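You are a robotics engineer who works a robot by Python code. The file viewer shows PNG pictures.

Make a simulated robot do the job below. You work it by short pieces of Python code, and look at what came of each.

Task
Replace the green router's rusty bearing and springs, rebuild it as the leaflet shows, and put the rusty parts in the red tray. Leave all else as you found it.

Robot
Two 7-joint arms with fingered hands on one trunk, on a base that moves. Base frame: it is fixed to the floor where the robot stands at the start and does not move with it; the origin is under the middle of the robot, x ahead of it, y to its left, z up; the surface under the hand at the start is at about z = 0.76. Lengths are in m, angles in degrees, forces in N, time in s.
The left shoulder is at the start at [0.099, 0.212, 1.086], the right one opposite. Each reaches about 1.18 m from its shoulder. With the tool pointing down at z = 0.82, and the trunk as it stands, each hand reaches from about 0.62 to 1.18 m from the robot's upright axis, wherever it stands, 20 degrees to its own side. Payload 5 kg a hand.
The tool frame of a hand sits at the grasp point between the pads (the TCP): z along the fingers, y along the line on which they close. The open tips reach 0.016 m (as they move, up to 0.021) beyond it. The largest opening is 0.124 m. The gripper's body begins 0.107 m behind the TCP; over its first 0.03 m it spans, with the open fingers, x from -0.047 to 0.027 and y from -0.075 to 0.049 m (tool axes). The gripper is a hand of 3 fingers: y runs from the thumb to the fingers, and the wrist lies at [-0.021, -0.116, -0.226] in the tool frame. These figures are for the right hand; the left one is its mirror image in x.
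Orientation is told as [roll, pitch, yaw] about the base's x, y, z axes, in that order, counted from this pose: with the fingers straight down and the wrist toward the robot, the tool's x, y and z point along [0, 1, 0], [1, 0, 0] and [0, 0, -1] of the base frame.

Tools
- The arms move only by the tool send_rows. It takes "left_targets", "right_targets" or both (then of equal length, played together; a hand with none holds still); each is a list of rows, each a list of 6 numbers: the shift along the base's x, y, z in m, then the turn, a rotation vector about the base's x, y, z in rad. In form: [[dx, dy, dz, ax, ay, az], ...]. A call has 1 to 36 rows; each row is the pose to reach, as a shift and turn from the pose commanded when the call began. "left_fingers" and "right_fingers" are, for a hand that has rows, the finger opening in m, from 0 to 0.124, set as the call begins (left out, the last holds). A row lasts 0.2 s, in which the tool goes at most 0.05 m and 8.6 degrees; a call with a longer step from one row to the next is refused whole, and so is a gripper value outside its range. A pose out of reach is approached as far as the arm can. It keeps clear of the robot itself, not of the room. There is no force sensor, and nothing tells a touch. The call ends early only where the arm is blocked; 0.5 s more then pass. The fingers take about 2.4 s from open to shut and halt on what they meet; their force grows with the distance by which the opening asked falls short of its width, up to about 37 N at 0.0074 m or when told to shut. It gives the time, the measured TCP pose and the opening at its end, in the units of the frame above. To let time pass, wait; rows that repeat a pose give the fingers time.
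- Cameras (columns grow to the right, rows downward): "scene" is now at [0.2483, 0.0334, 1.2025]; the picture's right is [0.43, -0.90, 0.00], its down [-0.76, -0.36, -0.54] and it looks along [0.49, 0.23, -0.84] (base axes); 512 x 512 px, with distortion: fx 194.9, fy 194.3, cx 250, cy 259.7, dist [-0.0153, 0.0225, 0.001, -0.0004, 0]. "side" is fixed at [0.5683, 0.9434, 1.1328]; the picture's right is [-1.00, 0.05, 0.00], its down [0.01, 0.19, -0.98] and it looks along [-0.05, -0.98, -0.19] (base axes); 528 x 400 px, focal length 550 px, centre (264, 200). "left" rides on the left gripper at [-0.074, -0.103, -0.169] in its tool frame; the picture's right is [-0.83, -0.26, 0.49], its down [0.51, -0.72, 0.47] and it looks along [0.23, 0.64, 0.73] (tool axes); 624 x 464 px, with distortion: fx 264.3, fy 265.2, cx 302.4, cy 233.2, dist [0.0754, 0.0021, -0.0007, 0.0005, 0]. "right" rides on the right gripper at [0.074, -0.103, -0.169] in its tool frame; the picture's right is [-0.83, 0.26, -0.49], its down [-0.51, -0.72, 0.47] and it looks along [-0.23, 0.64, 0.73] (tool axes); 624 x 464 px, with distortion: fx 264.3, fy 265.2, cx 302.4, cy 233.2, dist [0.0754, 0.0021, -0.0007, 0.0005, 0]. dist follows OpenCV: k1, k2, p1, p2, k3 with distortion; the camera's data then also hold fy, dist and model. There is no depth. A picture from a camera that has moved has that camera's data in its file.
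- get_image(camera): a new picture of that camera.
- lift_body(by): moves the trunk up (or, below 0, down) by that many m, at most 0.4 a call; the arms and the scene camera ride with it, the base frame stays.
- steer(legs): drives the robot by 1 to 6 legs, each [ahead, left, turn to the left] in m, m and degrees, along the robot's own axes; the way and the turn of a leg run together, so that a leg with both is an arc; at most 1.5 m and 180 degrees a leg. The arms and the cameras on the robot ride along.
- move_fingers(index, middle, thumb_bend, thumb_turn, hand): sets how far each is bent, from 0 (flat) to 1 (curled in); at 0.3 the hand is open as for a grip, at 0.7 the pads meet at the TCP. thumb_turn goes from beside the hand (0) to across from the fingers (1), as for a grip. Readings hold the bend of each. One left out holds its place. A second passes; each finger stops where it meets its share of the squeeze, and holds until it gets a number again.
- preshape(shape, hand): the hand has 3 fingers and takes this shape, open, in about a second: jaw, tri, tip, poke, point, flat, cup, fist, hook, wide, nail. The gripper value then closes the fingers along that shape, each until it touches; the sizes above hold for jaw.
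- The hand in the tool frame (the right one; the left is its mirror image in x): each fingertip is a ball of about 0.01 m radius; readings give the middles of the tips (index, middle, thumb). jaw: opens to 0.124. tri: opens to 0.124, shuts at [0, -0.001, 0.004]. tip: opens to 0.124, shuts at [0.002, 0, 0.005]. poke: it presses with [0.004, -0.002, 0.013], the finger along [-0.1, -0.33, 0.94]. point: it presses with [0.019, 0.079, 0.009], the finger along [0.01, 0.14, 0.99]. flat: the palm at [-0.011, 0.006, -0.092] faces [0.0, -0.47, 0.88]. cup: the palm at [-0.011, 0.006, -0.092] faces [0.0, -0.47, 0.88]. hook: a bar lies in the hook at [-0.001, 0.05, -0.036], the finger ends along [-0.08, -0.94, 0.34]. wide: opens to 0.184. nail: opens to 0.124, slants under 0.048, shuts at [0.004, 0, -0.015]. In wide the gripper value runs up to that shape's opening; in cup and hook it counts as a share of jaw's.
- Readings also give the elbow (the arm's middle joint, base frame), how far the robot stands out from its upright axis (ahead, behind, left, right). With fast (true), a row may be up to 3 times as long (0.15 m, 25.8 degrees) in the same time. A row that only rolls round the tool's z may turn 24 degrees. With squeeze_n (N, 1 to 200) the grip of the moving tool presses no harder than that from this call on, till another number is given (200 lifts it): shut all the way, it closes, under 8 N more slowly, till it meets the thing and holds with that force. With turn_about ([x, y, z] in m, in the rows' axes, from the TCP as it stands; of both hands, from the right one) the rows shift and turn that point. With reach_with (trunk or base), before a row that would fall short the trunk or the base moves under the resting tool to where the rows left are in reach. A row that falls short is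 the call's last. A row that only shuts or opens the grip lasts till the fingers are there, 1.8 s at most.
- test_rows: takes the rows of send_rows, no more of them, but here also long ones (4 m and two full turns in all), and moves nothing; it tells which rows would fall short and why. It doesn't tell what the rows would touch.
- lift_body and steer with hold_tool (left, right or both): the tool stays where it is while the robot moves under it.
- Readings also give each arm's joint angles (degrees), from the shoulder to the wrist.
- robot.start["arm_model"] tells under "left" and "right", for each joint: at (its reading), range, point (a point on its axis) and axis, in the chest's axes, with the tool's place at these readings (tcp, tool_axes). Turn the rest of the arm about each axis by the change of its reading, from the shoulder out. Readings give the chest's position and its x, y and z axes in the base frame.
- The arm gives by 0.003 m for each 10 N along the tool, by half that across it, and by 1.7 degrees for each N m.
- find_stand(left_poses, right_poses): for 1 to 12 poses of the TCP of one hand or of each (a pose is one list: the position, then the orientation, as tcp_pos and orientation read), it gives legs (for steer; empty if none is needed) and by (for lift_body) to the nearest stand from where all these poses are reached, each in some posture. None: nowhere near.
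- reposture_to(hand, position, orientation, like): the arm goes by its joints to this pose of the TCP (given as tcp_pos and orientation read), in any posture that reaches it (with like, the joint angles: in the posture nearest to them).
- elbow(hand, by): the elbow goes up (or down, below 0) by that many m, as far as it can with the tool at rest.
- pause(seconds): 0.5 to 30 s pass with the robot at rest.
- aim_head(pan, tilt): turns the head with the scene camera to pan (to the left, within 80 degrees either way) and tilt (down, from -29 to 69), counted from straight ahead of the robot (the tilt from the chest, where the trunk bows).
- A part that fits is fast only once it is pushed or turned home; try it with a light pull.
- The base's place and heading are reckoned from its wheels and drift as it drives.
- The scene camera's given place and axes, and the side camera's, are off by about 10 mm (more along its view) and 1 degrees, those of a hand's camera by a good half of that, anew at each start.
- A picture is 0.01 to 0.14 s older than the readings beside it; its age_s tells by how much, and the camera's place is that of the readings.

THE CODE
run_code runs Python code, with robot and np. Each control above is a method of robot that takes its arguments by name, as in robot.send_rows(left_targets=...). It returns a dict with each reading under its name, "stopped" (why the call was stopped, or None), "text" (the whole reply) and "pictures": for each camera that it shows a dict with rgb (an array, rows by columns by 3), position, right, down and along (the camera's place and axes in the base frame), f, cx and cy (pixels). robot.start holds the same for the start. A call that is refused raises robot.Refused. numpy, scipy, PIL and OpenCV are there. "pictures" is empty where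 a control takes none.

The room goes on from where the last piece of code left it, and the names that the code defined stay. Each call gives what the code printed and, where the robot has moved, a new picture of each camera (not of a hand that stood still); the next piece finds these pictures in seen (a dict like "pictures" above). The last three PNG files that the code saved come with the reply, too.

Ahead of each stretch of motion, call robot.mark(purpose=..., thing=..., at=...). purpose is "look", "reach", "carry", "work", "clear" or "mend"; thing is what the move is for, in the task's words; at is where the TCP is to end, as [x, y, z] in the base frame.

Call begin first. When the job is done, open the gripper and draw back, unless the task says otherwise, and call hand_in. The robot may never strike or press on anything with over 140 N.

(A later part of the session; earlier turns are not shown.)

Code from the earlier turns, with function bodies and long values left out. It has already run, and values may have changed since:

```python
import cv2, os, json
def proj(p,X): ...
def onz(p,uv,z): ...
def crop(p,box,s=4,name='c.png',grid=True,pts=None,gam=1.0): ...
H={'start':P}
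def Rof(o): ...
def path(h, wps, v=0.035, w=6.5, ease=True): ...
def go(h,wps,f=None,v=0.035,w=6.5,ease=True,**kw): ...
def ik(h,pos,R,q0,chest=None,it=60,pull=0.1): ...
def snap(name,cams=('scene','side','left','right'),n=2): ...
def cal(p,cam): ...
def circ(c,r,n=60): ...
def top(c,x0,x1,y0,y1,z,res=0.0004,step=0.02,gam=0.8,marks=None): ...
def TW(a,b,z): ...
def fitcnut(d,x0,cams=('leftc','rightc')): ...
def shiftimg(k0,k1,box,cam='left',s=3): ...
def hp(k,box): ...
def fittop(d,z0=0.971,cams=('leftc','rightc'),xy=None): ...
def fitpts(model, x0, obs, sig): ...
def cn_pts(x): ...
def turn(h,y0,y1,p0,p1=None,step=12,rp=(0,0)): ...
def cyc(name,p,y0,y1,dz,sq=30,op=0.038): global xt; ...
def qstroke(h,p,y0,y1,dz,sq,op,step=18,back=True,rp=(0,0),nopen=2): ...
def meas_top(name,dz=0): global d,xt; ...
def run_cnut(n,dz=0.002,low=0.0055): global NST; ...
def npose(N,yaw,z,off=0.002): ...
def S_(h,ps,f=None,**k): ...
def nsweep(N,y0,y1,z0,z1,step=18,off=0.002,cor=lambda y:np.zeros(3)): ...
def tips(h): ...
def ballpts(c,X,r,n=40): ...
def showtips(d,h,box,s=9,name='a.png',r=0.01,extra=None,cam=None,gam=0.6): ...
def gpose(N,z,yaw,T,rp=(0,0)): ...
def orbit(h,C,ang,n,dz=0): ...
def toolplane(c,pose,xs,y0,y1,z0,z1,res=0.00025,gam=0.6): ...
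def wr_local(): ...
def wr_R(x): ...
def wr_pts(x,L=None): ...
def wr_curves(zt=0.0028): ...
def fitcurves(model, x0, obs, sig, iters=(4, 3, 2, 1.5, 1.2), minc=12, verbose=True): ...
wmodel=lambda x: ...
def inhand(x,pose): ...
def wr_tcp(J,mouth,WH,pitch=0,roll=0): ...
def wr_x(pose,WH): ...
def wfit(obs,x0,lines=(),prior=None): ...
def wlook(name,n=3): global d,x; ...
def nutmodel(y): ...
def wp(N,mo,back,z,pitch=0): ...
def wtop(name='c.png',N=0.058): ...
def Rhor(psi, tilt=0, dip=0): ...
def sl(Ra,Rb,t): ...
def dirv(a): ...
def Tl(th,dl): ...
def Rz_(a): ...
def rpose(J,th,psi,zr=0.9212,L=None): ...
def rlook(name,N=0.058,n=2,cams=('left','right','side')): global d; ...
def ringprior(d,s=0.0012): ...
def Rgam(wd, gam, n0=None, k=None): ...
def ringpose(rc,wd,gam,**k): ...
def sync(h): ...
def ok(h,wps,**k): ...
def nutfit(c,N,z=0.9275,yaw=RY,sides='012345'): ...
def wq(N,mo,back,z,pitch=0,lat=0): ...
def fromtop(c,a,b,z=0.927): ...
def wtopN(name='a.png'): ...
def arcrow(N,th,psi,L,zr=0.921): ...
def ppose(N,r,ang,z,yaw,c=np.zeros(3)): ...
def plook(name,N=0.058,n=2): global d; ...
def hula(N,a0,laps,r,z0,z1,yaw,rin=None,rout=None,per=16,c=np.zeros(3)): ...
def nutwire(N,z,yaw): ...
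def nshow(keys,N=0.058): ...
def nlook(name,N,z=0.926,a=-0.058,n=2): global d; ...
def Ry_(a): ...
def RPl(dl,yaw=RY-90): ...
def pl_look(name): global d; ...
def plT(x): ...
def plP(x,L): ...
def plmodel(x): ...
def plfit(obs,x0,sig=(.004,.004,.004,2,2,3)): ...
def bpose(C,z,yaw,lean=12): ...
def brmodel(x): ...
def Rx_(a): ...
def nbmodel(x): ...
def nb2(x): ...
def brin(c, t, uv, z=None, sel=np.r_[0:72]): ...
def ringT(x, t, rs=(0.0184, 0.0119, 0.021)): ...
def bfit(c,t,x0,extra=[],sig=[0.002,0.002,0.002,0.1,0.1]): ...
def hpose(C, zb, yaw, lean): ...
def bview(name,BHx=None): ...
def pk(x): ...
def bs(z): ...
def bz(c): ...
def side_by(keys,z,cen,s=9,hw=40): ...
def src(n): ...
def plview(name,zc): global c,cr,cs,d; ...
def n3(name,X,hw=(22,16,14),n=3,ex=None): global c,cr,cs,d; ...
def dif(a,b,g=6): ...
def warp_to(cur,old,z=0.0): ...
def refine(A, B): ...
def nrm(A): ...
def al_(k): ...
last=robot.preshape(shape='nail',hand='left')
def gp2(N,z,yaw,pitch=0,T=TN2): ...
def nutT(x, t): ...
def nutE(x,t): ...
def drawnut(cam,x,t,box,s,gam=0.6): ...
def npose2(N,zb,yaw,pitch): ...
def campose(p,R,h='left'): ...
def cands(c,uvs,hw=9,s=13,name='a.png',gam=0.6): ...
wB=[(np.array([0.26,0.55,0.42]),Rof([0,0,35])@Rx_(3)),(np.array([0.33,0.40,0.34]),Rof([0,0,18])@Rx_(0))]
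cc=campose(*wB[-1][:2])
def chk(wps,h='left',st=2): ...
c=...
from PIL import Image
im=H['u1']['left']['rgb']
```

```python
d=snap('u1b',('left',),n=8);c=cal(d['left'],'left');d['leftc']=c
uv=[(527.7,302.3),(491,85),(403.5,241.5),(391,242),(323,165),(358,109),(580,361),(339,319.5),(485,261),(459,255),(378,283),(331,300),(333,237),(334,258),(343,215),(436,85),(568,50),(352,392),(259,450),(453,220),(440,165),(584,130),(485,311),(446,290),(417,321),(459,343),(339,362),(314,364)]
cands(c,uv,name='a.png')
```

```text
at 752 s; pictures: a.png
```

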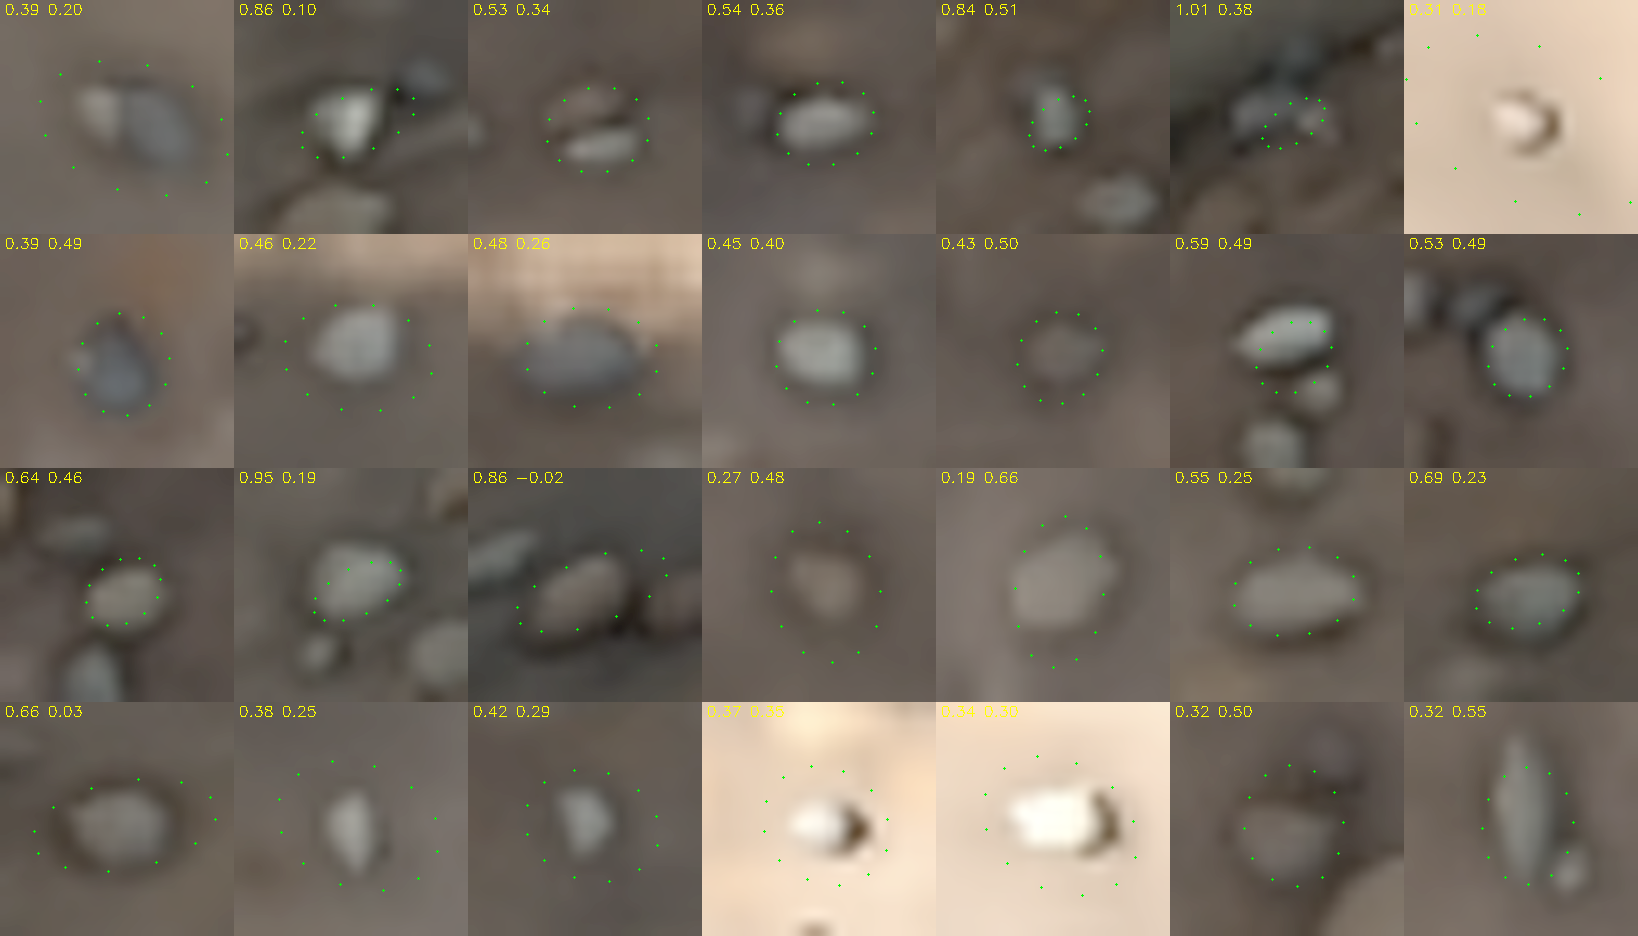

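```python
d2=snap('u1c',('scene','side','right'),n=4)
a=top(c,0.1,1.05,-0.25,0.75,0,0.0007,0.1,gam=0.6)
Image.fromarray(a).save('a.png')
Image.fromarray(d2['scene']['rgb'].astype(np.uint8)).resize((1280,1280),Image.LANCZOS).save('b.png')
Image.fromarray(d2['side']['rgb'].astype(np.uint8)).resize((1320,1000),Image.LANCZOS).save('c.png')
print(list(H.keys())[-60:])
```

```text
['r16', 'r17', 'r18', 'r19', 'r20', 'r21', 'r22', 's10', 's11', 's12', 's13', 's14', 's15', 's16', 's17', 's18', 's19', 's20', 's21', 's22', 's23', 's24', 's25', 's26', 's27', 's28', 's29', 's30', 's31', 's32', 's33', 's34', 's35', 's36', 's37', 's38', 't7', 't8', 't9', 't10', 't11', 't12', 't13', 't14', 't15', 't16', 't17', 't18', 't19', 't20', 't21', 't22', 't23', 't24', 't25', 't26', 'u0', 'u1', 'u1b', 'u1c']
at 752 s; pictures: a.png, b.png, c.png
```

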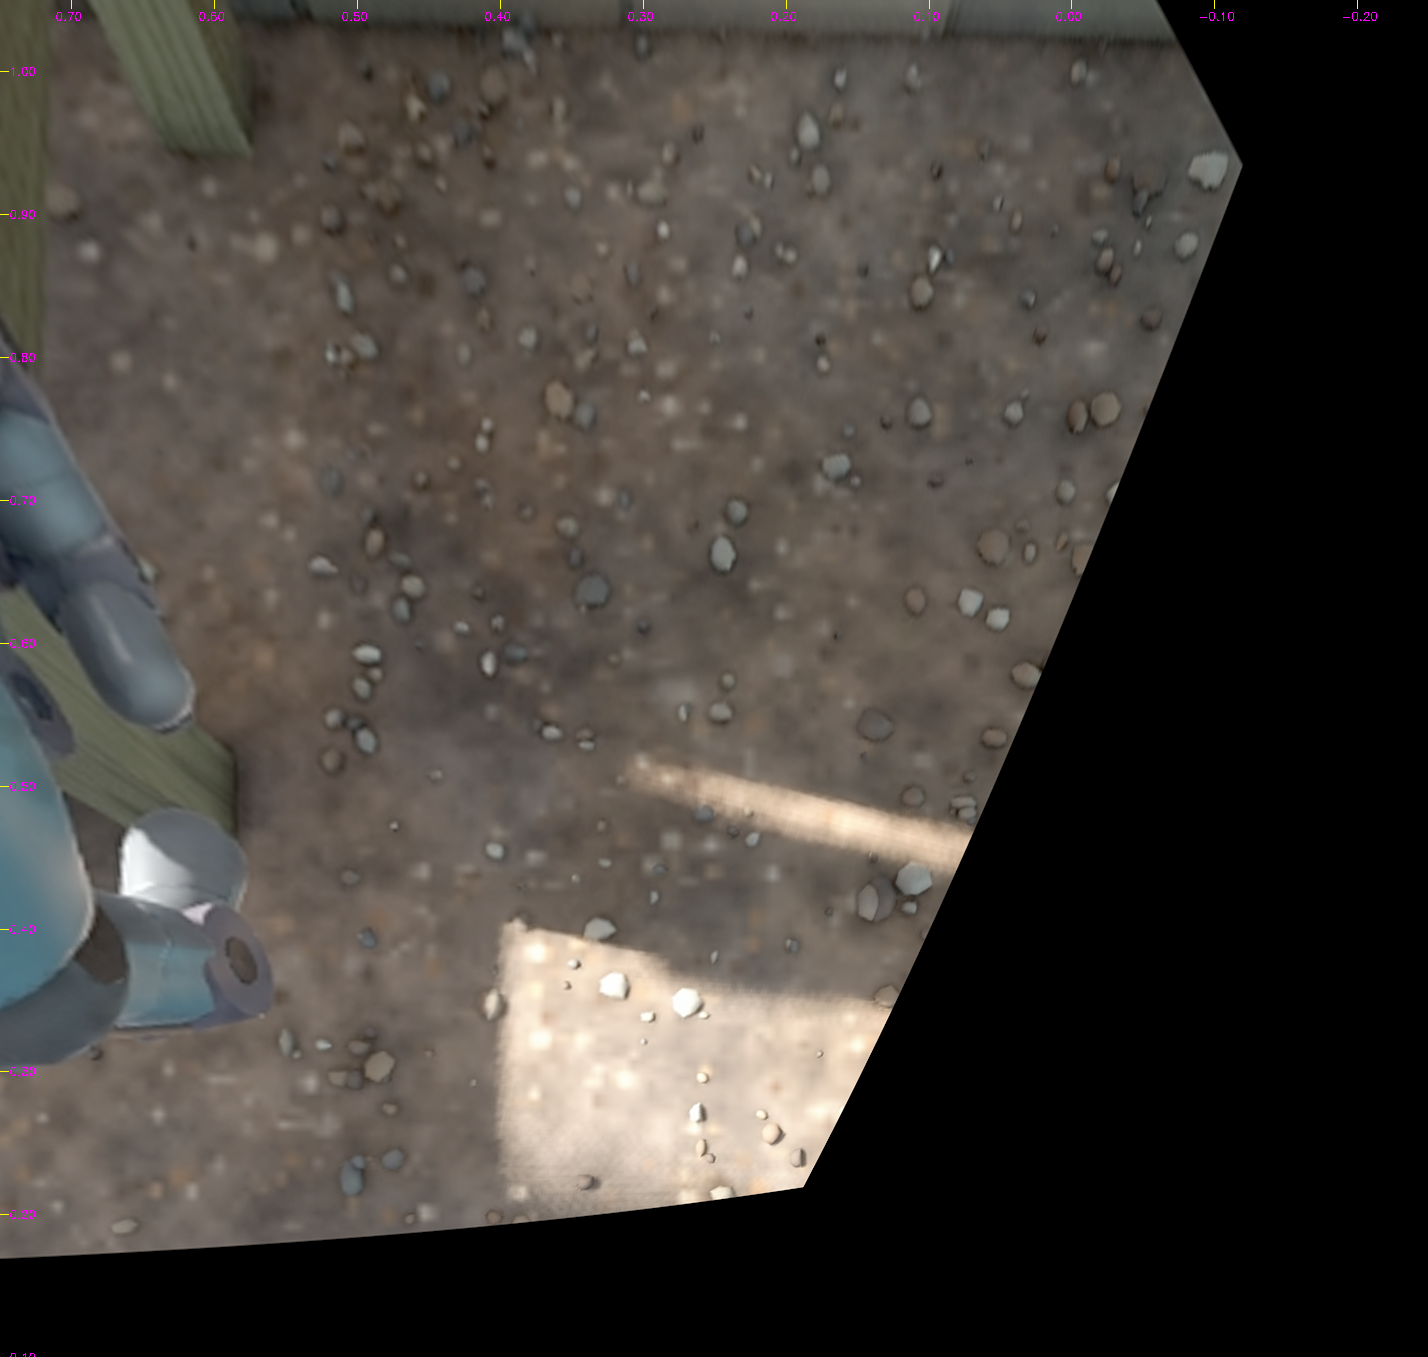

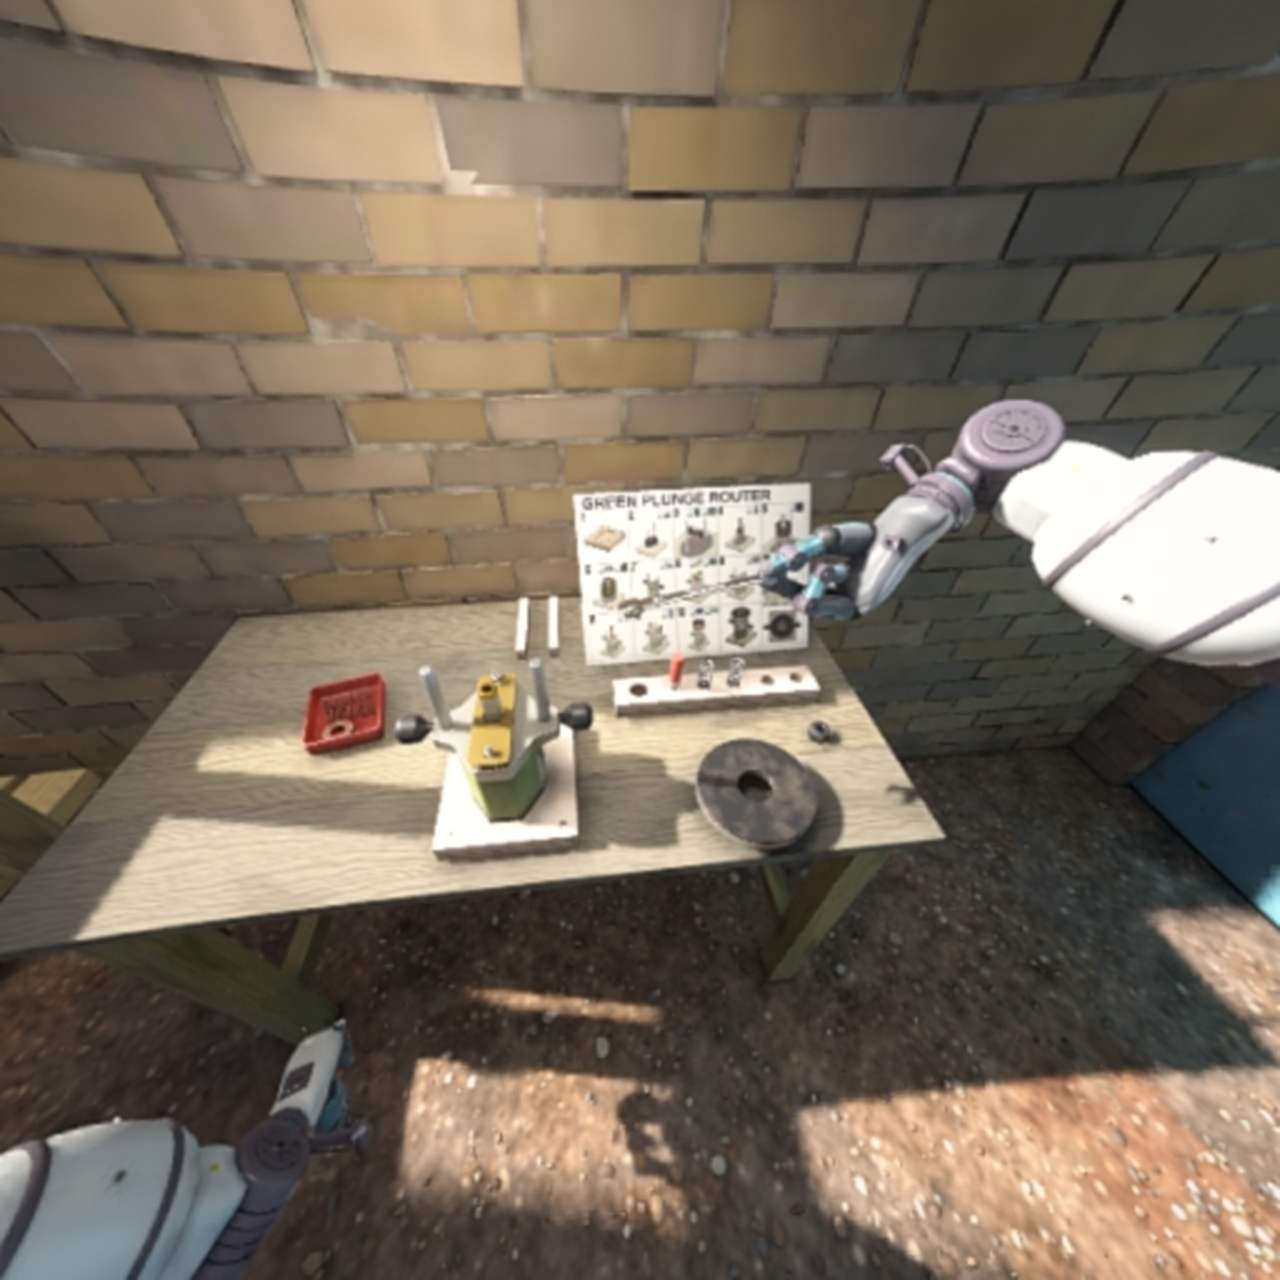

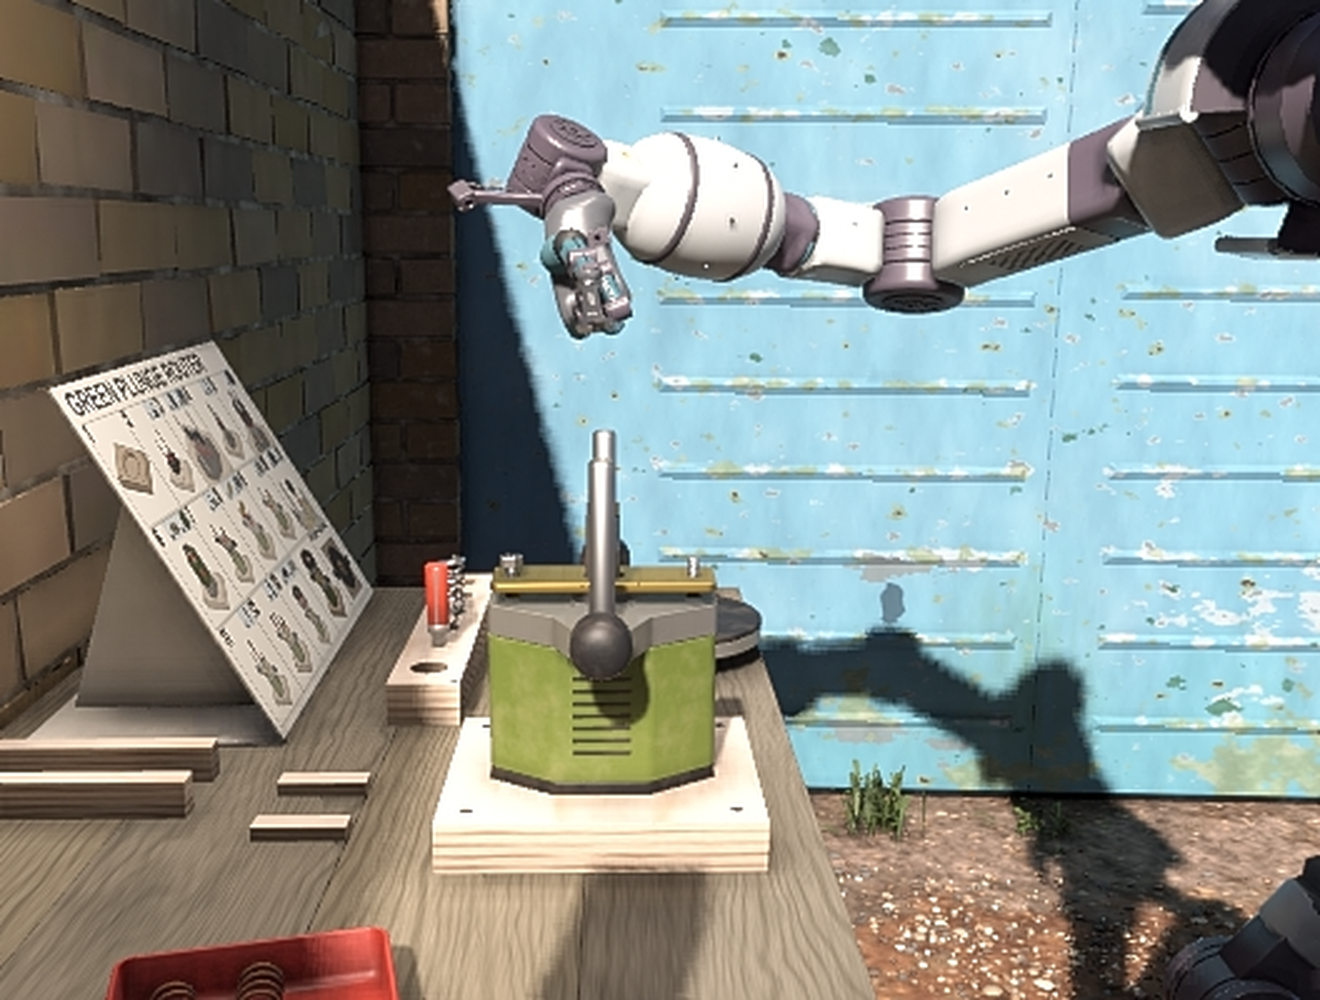

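```python
import linecache
ks=sorted([int(k[4:]) for k in linecache.cache.keys() if k.startswith('code') and k[4:].isdigit()])
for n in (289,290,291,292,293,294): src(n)
a=H['t4']['left']['rgb'];b=H['t3']['left']['rgb']
Image.fromarray(a.astype(np.uint8)).resize((1248,928),Image.LANCZOS).save('a.png')
Image.fromarray(b.astype(np.uint8)).resize((1248,928),Image.LANCZOS).save('b.png')
Image.fromarray(H['t4']['right']['rgb'].astype(np.uint8)).resize((1248,928),Image.LANCZOS).save('c.png')
```

```text
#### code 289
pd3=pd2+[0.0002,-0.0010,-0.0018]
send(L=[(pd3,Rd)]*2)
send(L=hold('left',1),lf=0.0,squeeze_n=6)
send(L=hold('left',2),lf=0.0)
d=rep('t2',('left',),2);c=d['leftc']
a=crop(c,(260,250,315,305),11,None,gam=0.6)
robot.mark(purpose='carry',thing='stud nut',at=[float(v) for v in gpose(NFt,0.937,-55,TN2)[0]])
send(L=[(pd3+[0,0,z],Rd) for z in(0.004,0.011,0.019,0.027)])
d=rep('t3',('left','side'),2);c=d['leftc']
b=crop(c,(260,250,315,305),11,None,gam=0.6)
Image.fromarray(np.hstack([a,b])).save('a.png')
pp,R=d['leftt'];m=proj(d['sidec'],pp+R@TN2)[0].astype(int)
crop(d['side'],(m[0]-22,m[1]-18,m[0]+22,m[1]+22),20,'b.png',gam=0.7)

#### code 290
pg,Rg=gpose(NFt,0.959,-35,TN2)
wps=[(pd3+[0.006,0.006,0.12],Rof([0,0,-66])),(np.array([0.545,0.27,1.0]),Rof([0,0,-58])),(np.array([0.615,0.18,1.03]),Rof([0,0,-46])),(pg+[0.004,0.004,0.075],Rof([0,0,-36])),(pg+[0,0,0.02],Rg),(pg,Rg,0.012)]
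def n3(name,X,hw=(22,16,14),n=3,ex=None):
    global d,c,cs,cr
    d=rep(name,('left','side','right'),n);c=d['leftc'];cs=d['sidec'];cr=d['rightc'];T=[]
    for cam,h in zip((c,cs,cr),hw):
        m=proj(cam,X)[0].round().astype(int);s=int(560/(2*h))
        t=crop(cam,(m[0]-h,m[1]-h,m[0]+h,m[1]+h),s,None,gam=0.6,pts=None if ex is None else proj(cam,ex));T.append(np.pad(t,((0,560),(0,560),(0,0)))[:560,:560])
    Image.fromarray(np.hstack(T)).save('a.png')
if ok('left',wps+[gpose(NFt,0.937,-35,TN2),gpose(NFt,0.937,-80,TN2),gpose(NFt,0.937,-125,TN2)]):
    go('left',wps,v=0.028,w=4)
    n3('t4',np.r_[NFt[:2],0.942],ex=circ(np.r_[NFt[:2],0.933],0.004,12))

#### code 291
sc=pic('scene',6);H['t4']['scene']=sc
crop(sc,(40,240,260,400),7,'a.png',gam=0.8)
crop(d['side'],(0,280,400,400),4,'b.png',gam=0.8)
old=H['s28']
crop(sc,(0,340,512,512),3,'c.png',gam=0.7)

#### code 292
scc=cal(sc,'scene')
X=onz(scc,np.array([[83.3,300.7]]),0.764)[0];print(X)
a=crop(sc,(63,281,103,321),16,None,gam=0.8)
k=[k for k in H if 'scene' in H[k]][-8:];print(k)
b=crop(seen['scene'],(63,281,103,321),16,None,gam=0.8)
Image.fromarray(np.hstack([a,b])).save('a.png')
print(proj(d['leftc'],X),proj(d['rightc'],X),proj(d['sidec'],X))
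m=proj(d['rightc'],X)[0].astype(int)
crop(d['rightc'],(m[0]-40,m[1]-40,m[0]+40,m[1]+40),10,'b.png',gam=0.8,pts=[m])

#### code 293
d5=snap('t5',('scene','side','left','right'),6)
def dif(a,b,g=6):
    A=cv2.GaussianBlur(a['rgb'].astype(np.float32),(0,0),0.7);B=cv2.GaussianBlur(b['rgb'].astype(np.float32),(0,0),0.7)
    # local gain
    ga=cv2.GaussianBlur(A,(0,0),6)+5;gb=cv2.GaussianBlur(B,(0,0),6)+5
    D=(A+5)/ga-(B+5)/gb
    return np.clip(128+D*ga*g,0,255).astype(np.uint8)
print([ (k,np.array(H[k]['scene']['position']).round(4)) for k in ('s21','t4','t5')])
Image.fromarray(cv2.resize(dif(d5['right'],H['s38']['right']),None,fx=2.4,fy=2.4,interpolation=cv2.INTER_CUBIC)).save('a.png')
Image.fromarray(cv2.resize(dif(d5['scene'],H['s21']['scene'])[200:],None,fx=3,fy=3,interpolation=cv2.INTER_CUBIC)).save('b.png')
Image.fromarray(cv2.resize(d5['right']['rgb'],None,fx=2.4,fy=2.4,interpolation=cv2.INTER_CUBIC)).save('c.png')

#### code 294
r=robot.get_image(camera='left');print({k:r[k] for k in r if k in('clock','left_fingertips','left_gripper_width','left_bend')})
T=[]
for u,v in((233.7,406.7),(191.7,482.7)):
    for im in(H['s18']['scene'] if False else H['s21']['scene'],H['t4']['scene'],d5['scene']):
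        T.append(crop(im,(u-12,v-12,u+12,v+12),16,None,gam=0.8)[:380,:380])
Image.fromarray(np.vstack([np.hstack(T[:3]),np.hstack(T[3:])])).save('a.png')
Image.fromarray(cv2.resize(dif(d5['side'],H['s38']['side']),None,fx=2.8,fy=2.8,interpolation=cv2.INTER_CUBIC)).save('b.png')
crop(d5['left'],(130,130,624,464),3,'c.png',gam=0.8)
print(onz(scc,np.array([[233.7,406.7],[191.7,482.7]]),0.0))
at 752 s; pictures: a.png, b.png, c.png
```

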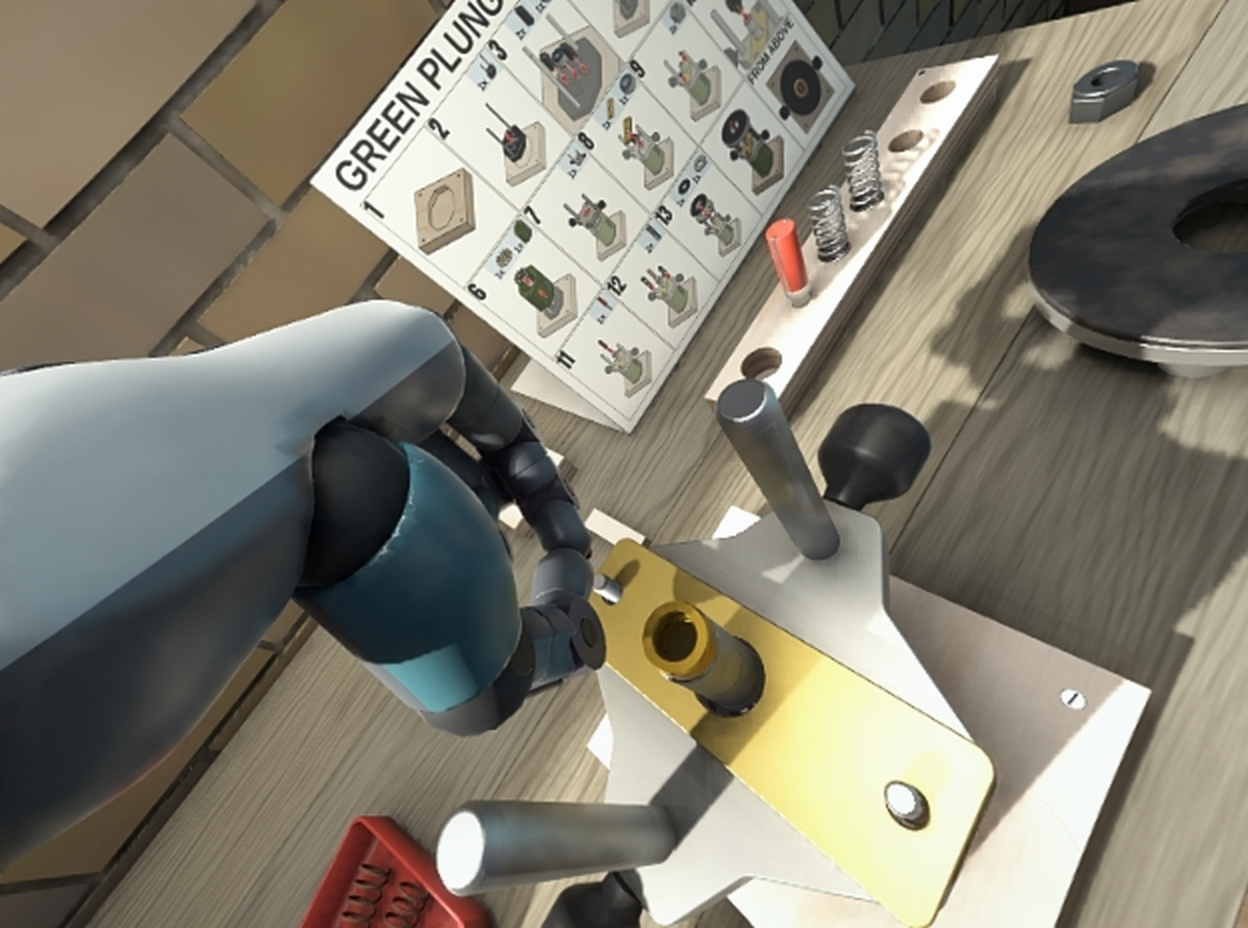

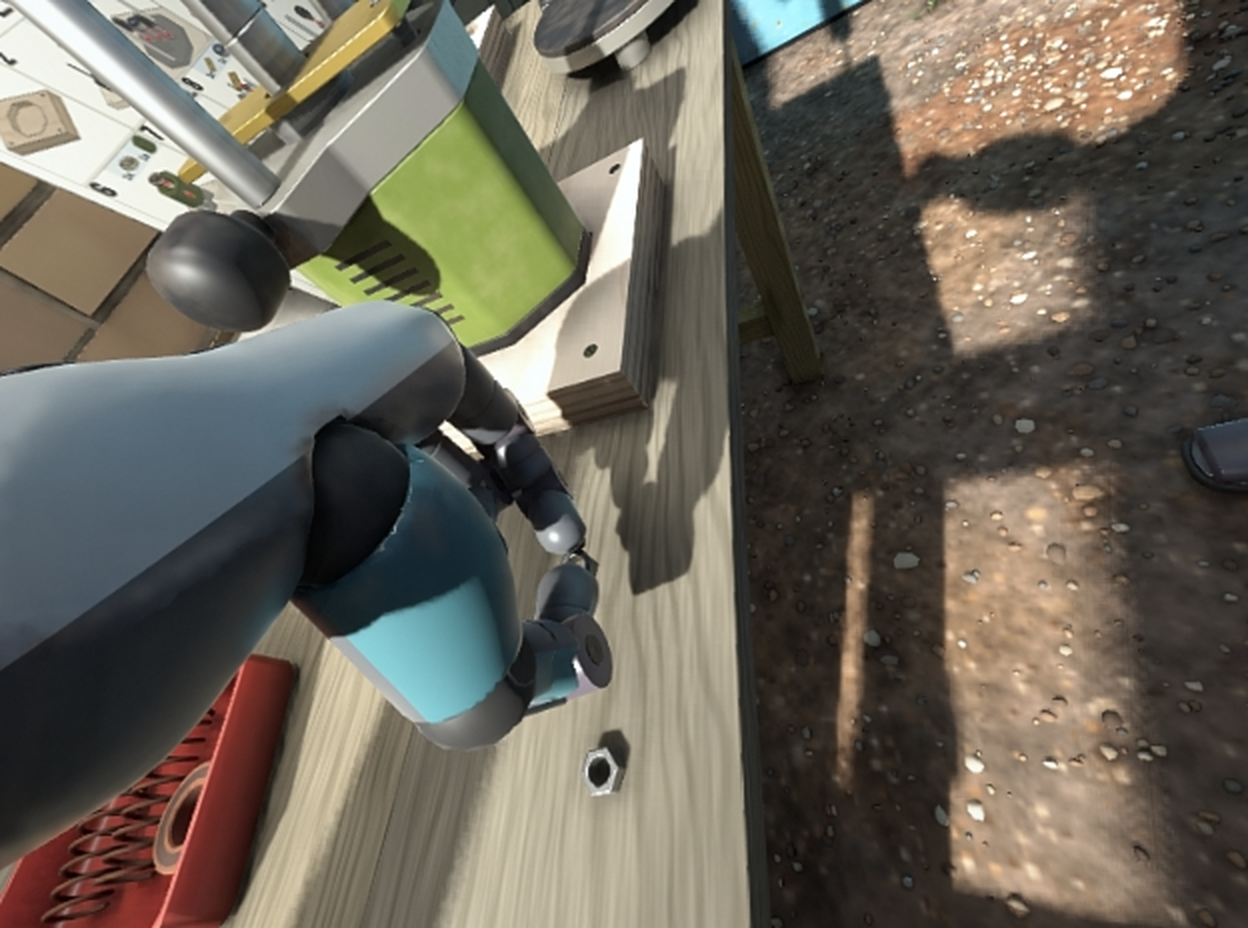

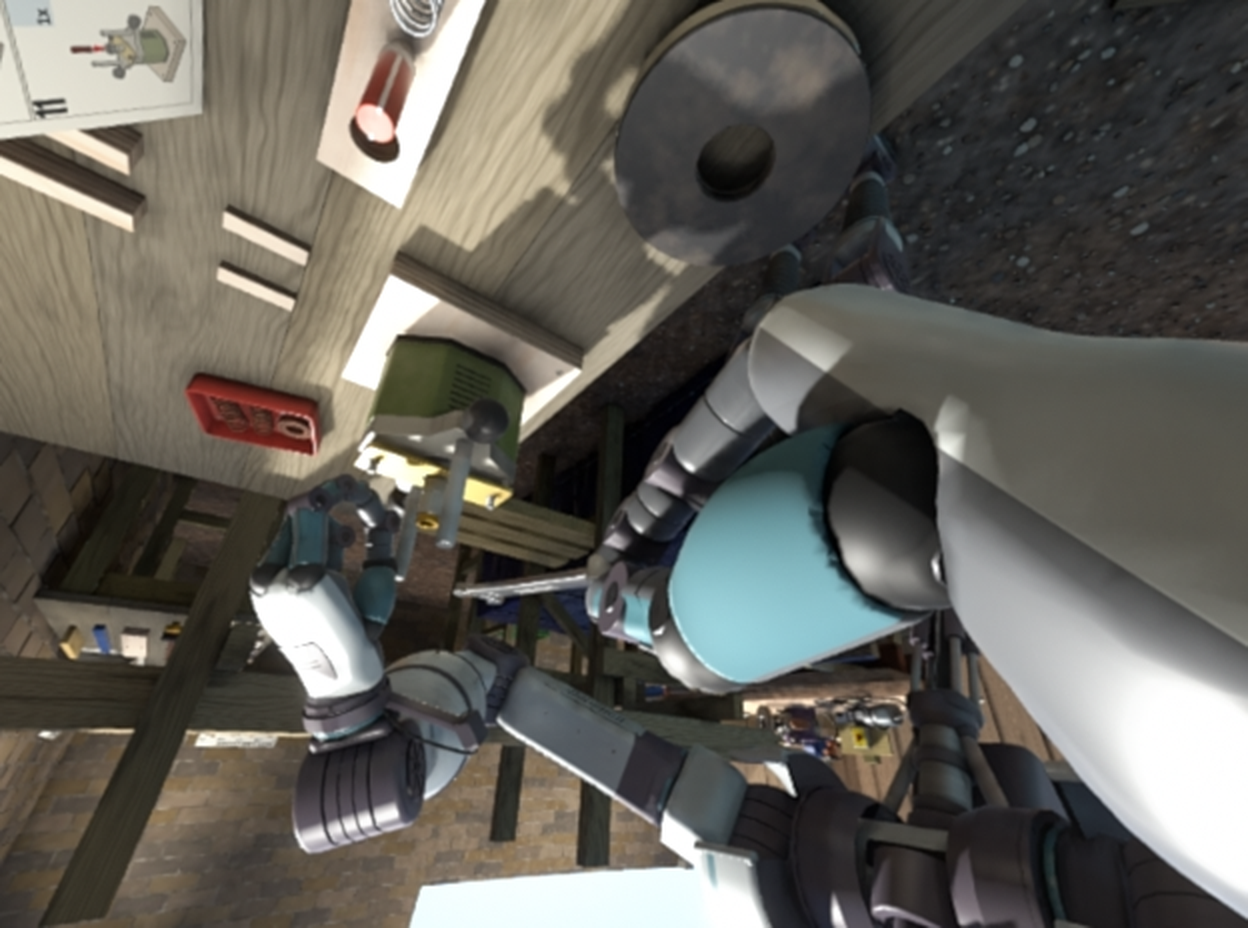

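```python
print({k:last[k] for k in ('chest position','stands out','robot x, y, heading','left_joint angles','left_elbow','trunk travel left (down, up)')})
im=H['u1b']['left']['rgb']
hm=np.zeros(im.shape[:2],np.uint8)
cv2.fillPoly(hm,[np.array([[0,185],[100,175],[190,148],[225,160],[262,195],[292,260],[302,295],[312,345],[265,365],[235,382],[150,305],[0,435]])],1)
def cover(c,x0=-1.0,x1=1.05,y0=-1.2,y1=1.2,res=0.005):
    xs=np.arange(x1,x0,-res);ys=np.arange(y1,y0,-res)
    X=np.stack(np.meshgrid(xs,ys,indexing='ij'),-1);P=np.concatenate([X,np.zeros(X.shape[:2]+(1,))],-1).reshape(-1,3)
    v=P-c['position'];z=v@c['along'];dist=np.linalg.norm(v,axis=1)
    okk=z>0.45*dist
    uv=np.full((len(P),2),-1.);uv[okk]=proj(c,P[okk])
    ins=okk&(uv[:,0]>2)&(uv[:,0]<621)&(uv[:,1]>2)&(uv[:,1]<461)
    ii=np.where(ins)[0];ins[ii]=hm[uv[ii,1].astype(int),uv[ii,0].astype(int)]==0
    mm=np.where(ins,z/264*1000,99)
    return mm.reshape(X.shape[:2])
def covshow(cs,name='a.png'):
    M=np.min([cover(c) for c in cs],0)
    im=np.zeros(M.shape+(3,),np.uint8);im[M<5]=(70,70,70);im[M<3.3]=(130,130,60);im[M<2.3]=(60,200,60)
    def px(x,y): return (int((1.2-y)/0.005),int((1.05-x)/0.005))
    cv2.rectangle(im,px(1.02,0.67),px(0.41,-0.475),(255,255,255),1);cv2.circle(im,px(-0.089,0),30,(255,0,0),1)
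    return im
ps=[((0.33,0.40,0.34),[0,0,18]),((0.31,0.12,0.22),[0,-10,-5]),((0.28,0.1,0.22),[0,0,-60]),((0.22,0.36,0.25),[0,0,-105]),((0.15,0.45,0.25),[0,30,-120]),((0.1,0.5,0.25),[0,45,-60])]
T=[covshow([campose(np.array(p),Rof(o))]) for p,o in ps]
Image.fromarray(np.vstack([np.hstack(T[:3]),np.hstack(T[3:])])).save('a.png')
for p,o in ps[1:]:
    print(p,o,ok('left',[(np.array(p),Rof(o))]))
```

```text
{'chest position': [-0.0328, -0.0001, 1.2427], 'stands out': [0.787, 0.261, 0.657, 0.718], 'robot x, y, heading': [-0.0895, -0.0033, 0.1], 'left_joint angles': [65.8, 51.3, -119.4, 85.3, -21.5, -49.9, 141.3], 'left_elbow': [0.1706, 0.5686, 0.9685], 'trunk travel left (down, up)': [-0.428, 0.136]}
(0.31, 0.12, 0.22) [0, -10, -5] True
(0.28, 0.1, 0.22) [0, 0, -60] True
(0.22, 0.36, 0.25) [0, 0, -105] True
(0.15, 0.45, 0.25) [0, 30, -120] True
(0.1, 0.5, 0.25) [0, 45, -60] True
at 752 s; pictures: scene, side, a.png
```

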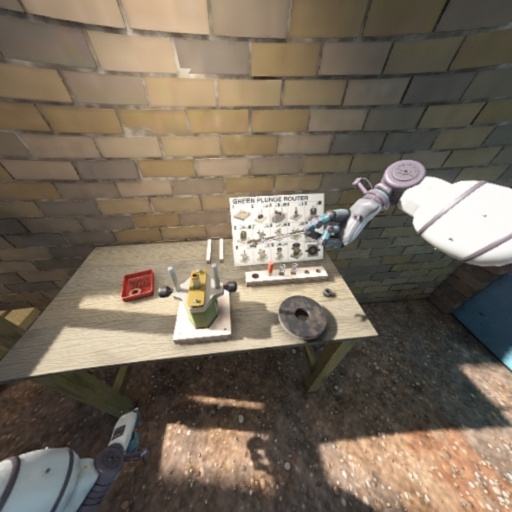

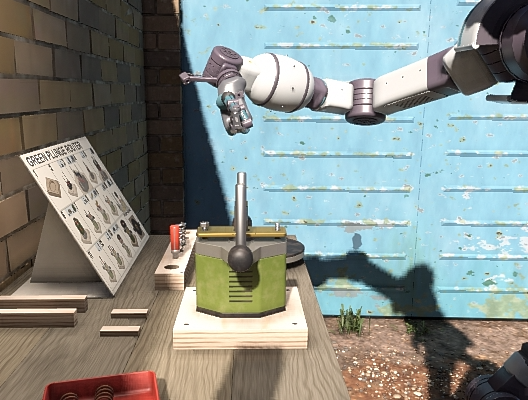

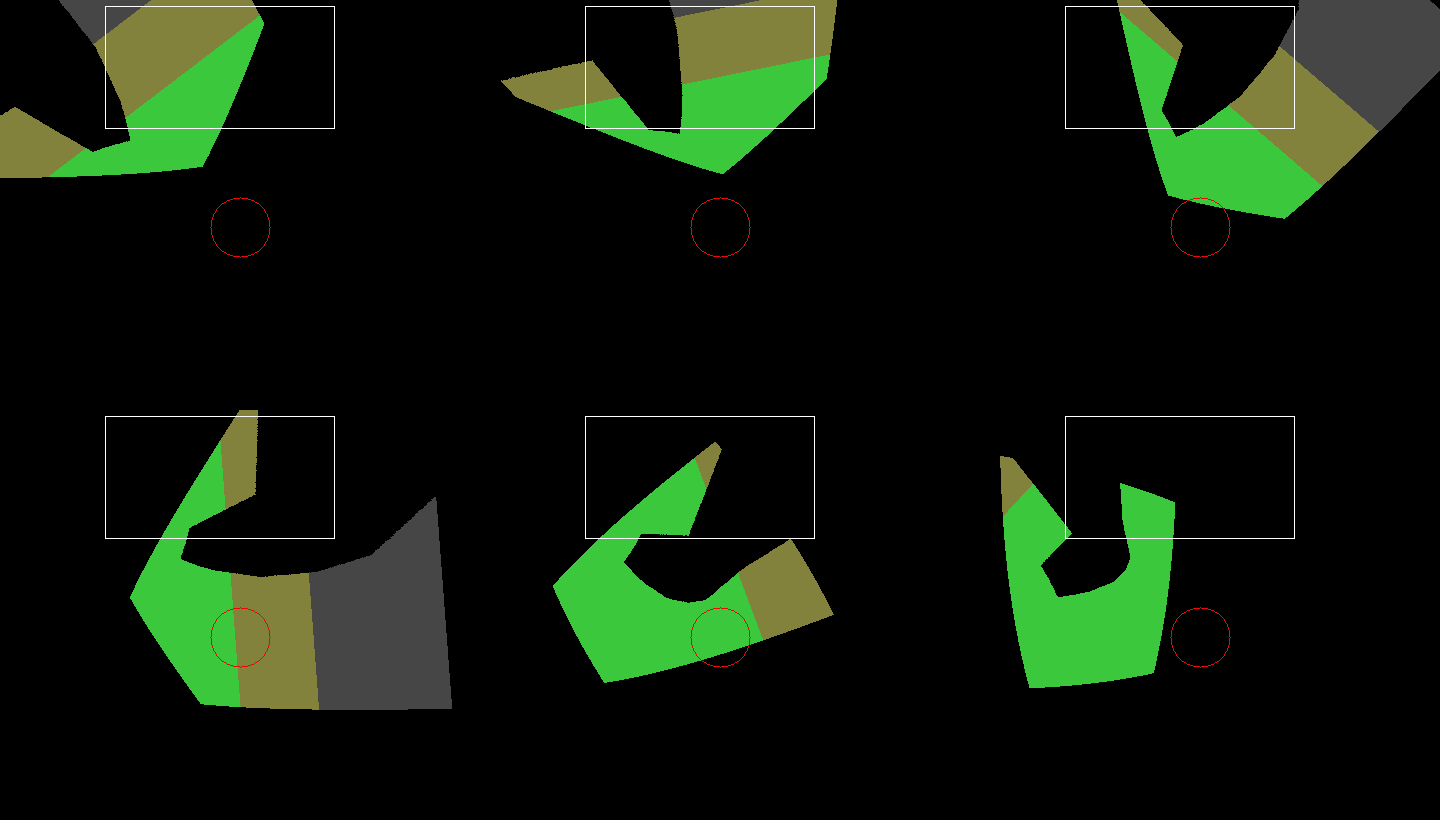

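```python
wp1=[(np.array([0.32,0.27,0.25]),Rof([0,-5,5])),(np.array([0.33,0.17,0.21]),Rof([0,-8,-12]))]
chk(wp1+[(np.array([0.28,0.12,0.22]),Rof([0,0,-60])),(np.array([0.22,0.36,0.25]),Rof([0,0,-105]))],st=2)
```

```text
[0.33 0.35 0.3 ] 0.0 37 elbow [0.14 0.54 0.92] wrist [0.2  0.34 0.53]
[0.32 0.25 0.24] 0.0 39 elbow [0.11 0.46 0.85] wrist [0.18 0.27 0.46]
[0.32 0.16 0.21] 0.0 40 elbow [0.11 0.41 0.82] wrist [0.19 0.23 0.42]
[0.3  0.14 0.22] 0.0 45 elbow [0.12 0.42 0.82] wrist [0.21 0.24 0.43]
[0.28 0.12 0.22] 0.0 43 elbow [0.14 0.42 0.83] wrist [0.23 0.23 0.44]
[0.26 0.2  0.23] 0.0 7 elbow [0.23 0.43 0.88] wrist [0.25 0.32 0.46]
[0.23 0.31 0.24] 0.0416 0 elbow [0.26 0.44 0.91] wrist [0.28 0.41 0.47]
[0.22 0.36 0.25] 0.0752 0 elbow [0.26 0.45 0.92] wrist [0.29 0.45 0.48]
at 752 s; pictures: none, as the robot has not moved
```

```python
wp1=[(np.array([0.34,0.27,0.25]),Rof([0,-5,8])),(np.array([0.36,0.17,0.20]),Rof([0,-10,-5]))]
robot.mark(purpose='mend',thing='dropped stud nut',at=[0.36,0.17,0.20])
if ok('left',wp1):
    go('left',wp1,v=0.04,w=7)
    d=snap('u2',('left',),n=6);c=cal(d['left'],'left');d['leftc']=c
    Image.fromarray(top(c,0.2,1.05,-0.7,0.25,0,0.0007,0.1,gam=0.6)).save('a.png')
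    crop(c,(250,0,624,464),3,'b.png',gam=0.6)
```

```text
t 754.4 stopped None
left [0.3604, 0.1704, 0.1984] [0.0, -10.0, -4.7] w 0.0217 err mm [ 0.4  0.4 -1.6] deg [-0.   0.   0.3] 
   tips [[-0.0054, 0.0214, -0.013], [0.0118, -0.0039, -0.0565], [-0.0031, -0.0222, -0.0158]] q [53.5, 21.6, -116.8, 51.0, -43.0, -46.9, 146.0]
at 754 s; pictures: scene, left, side, a.png, b.png
```

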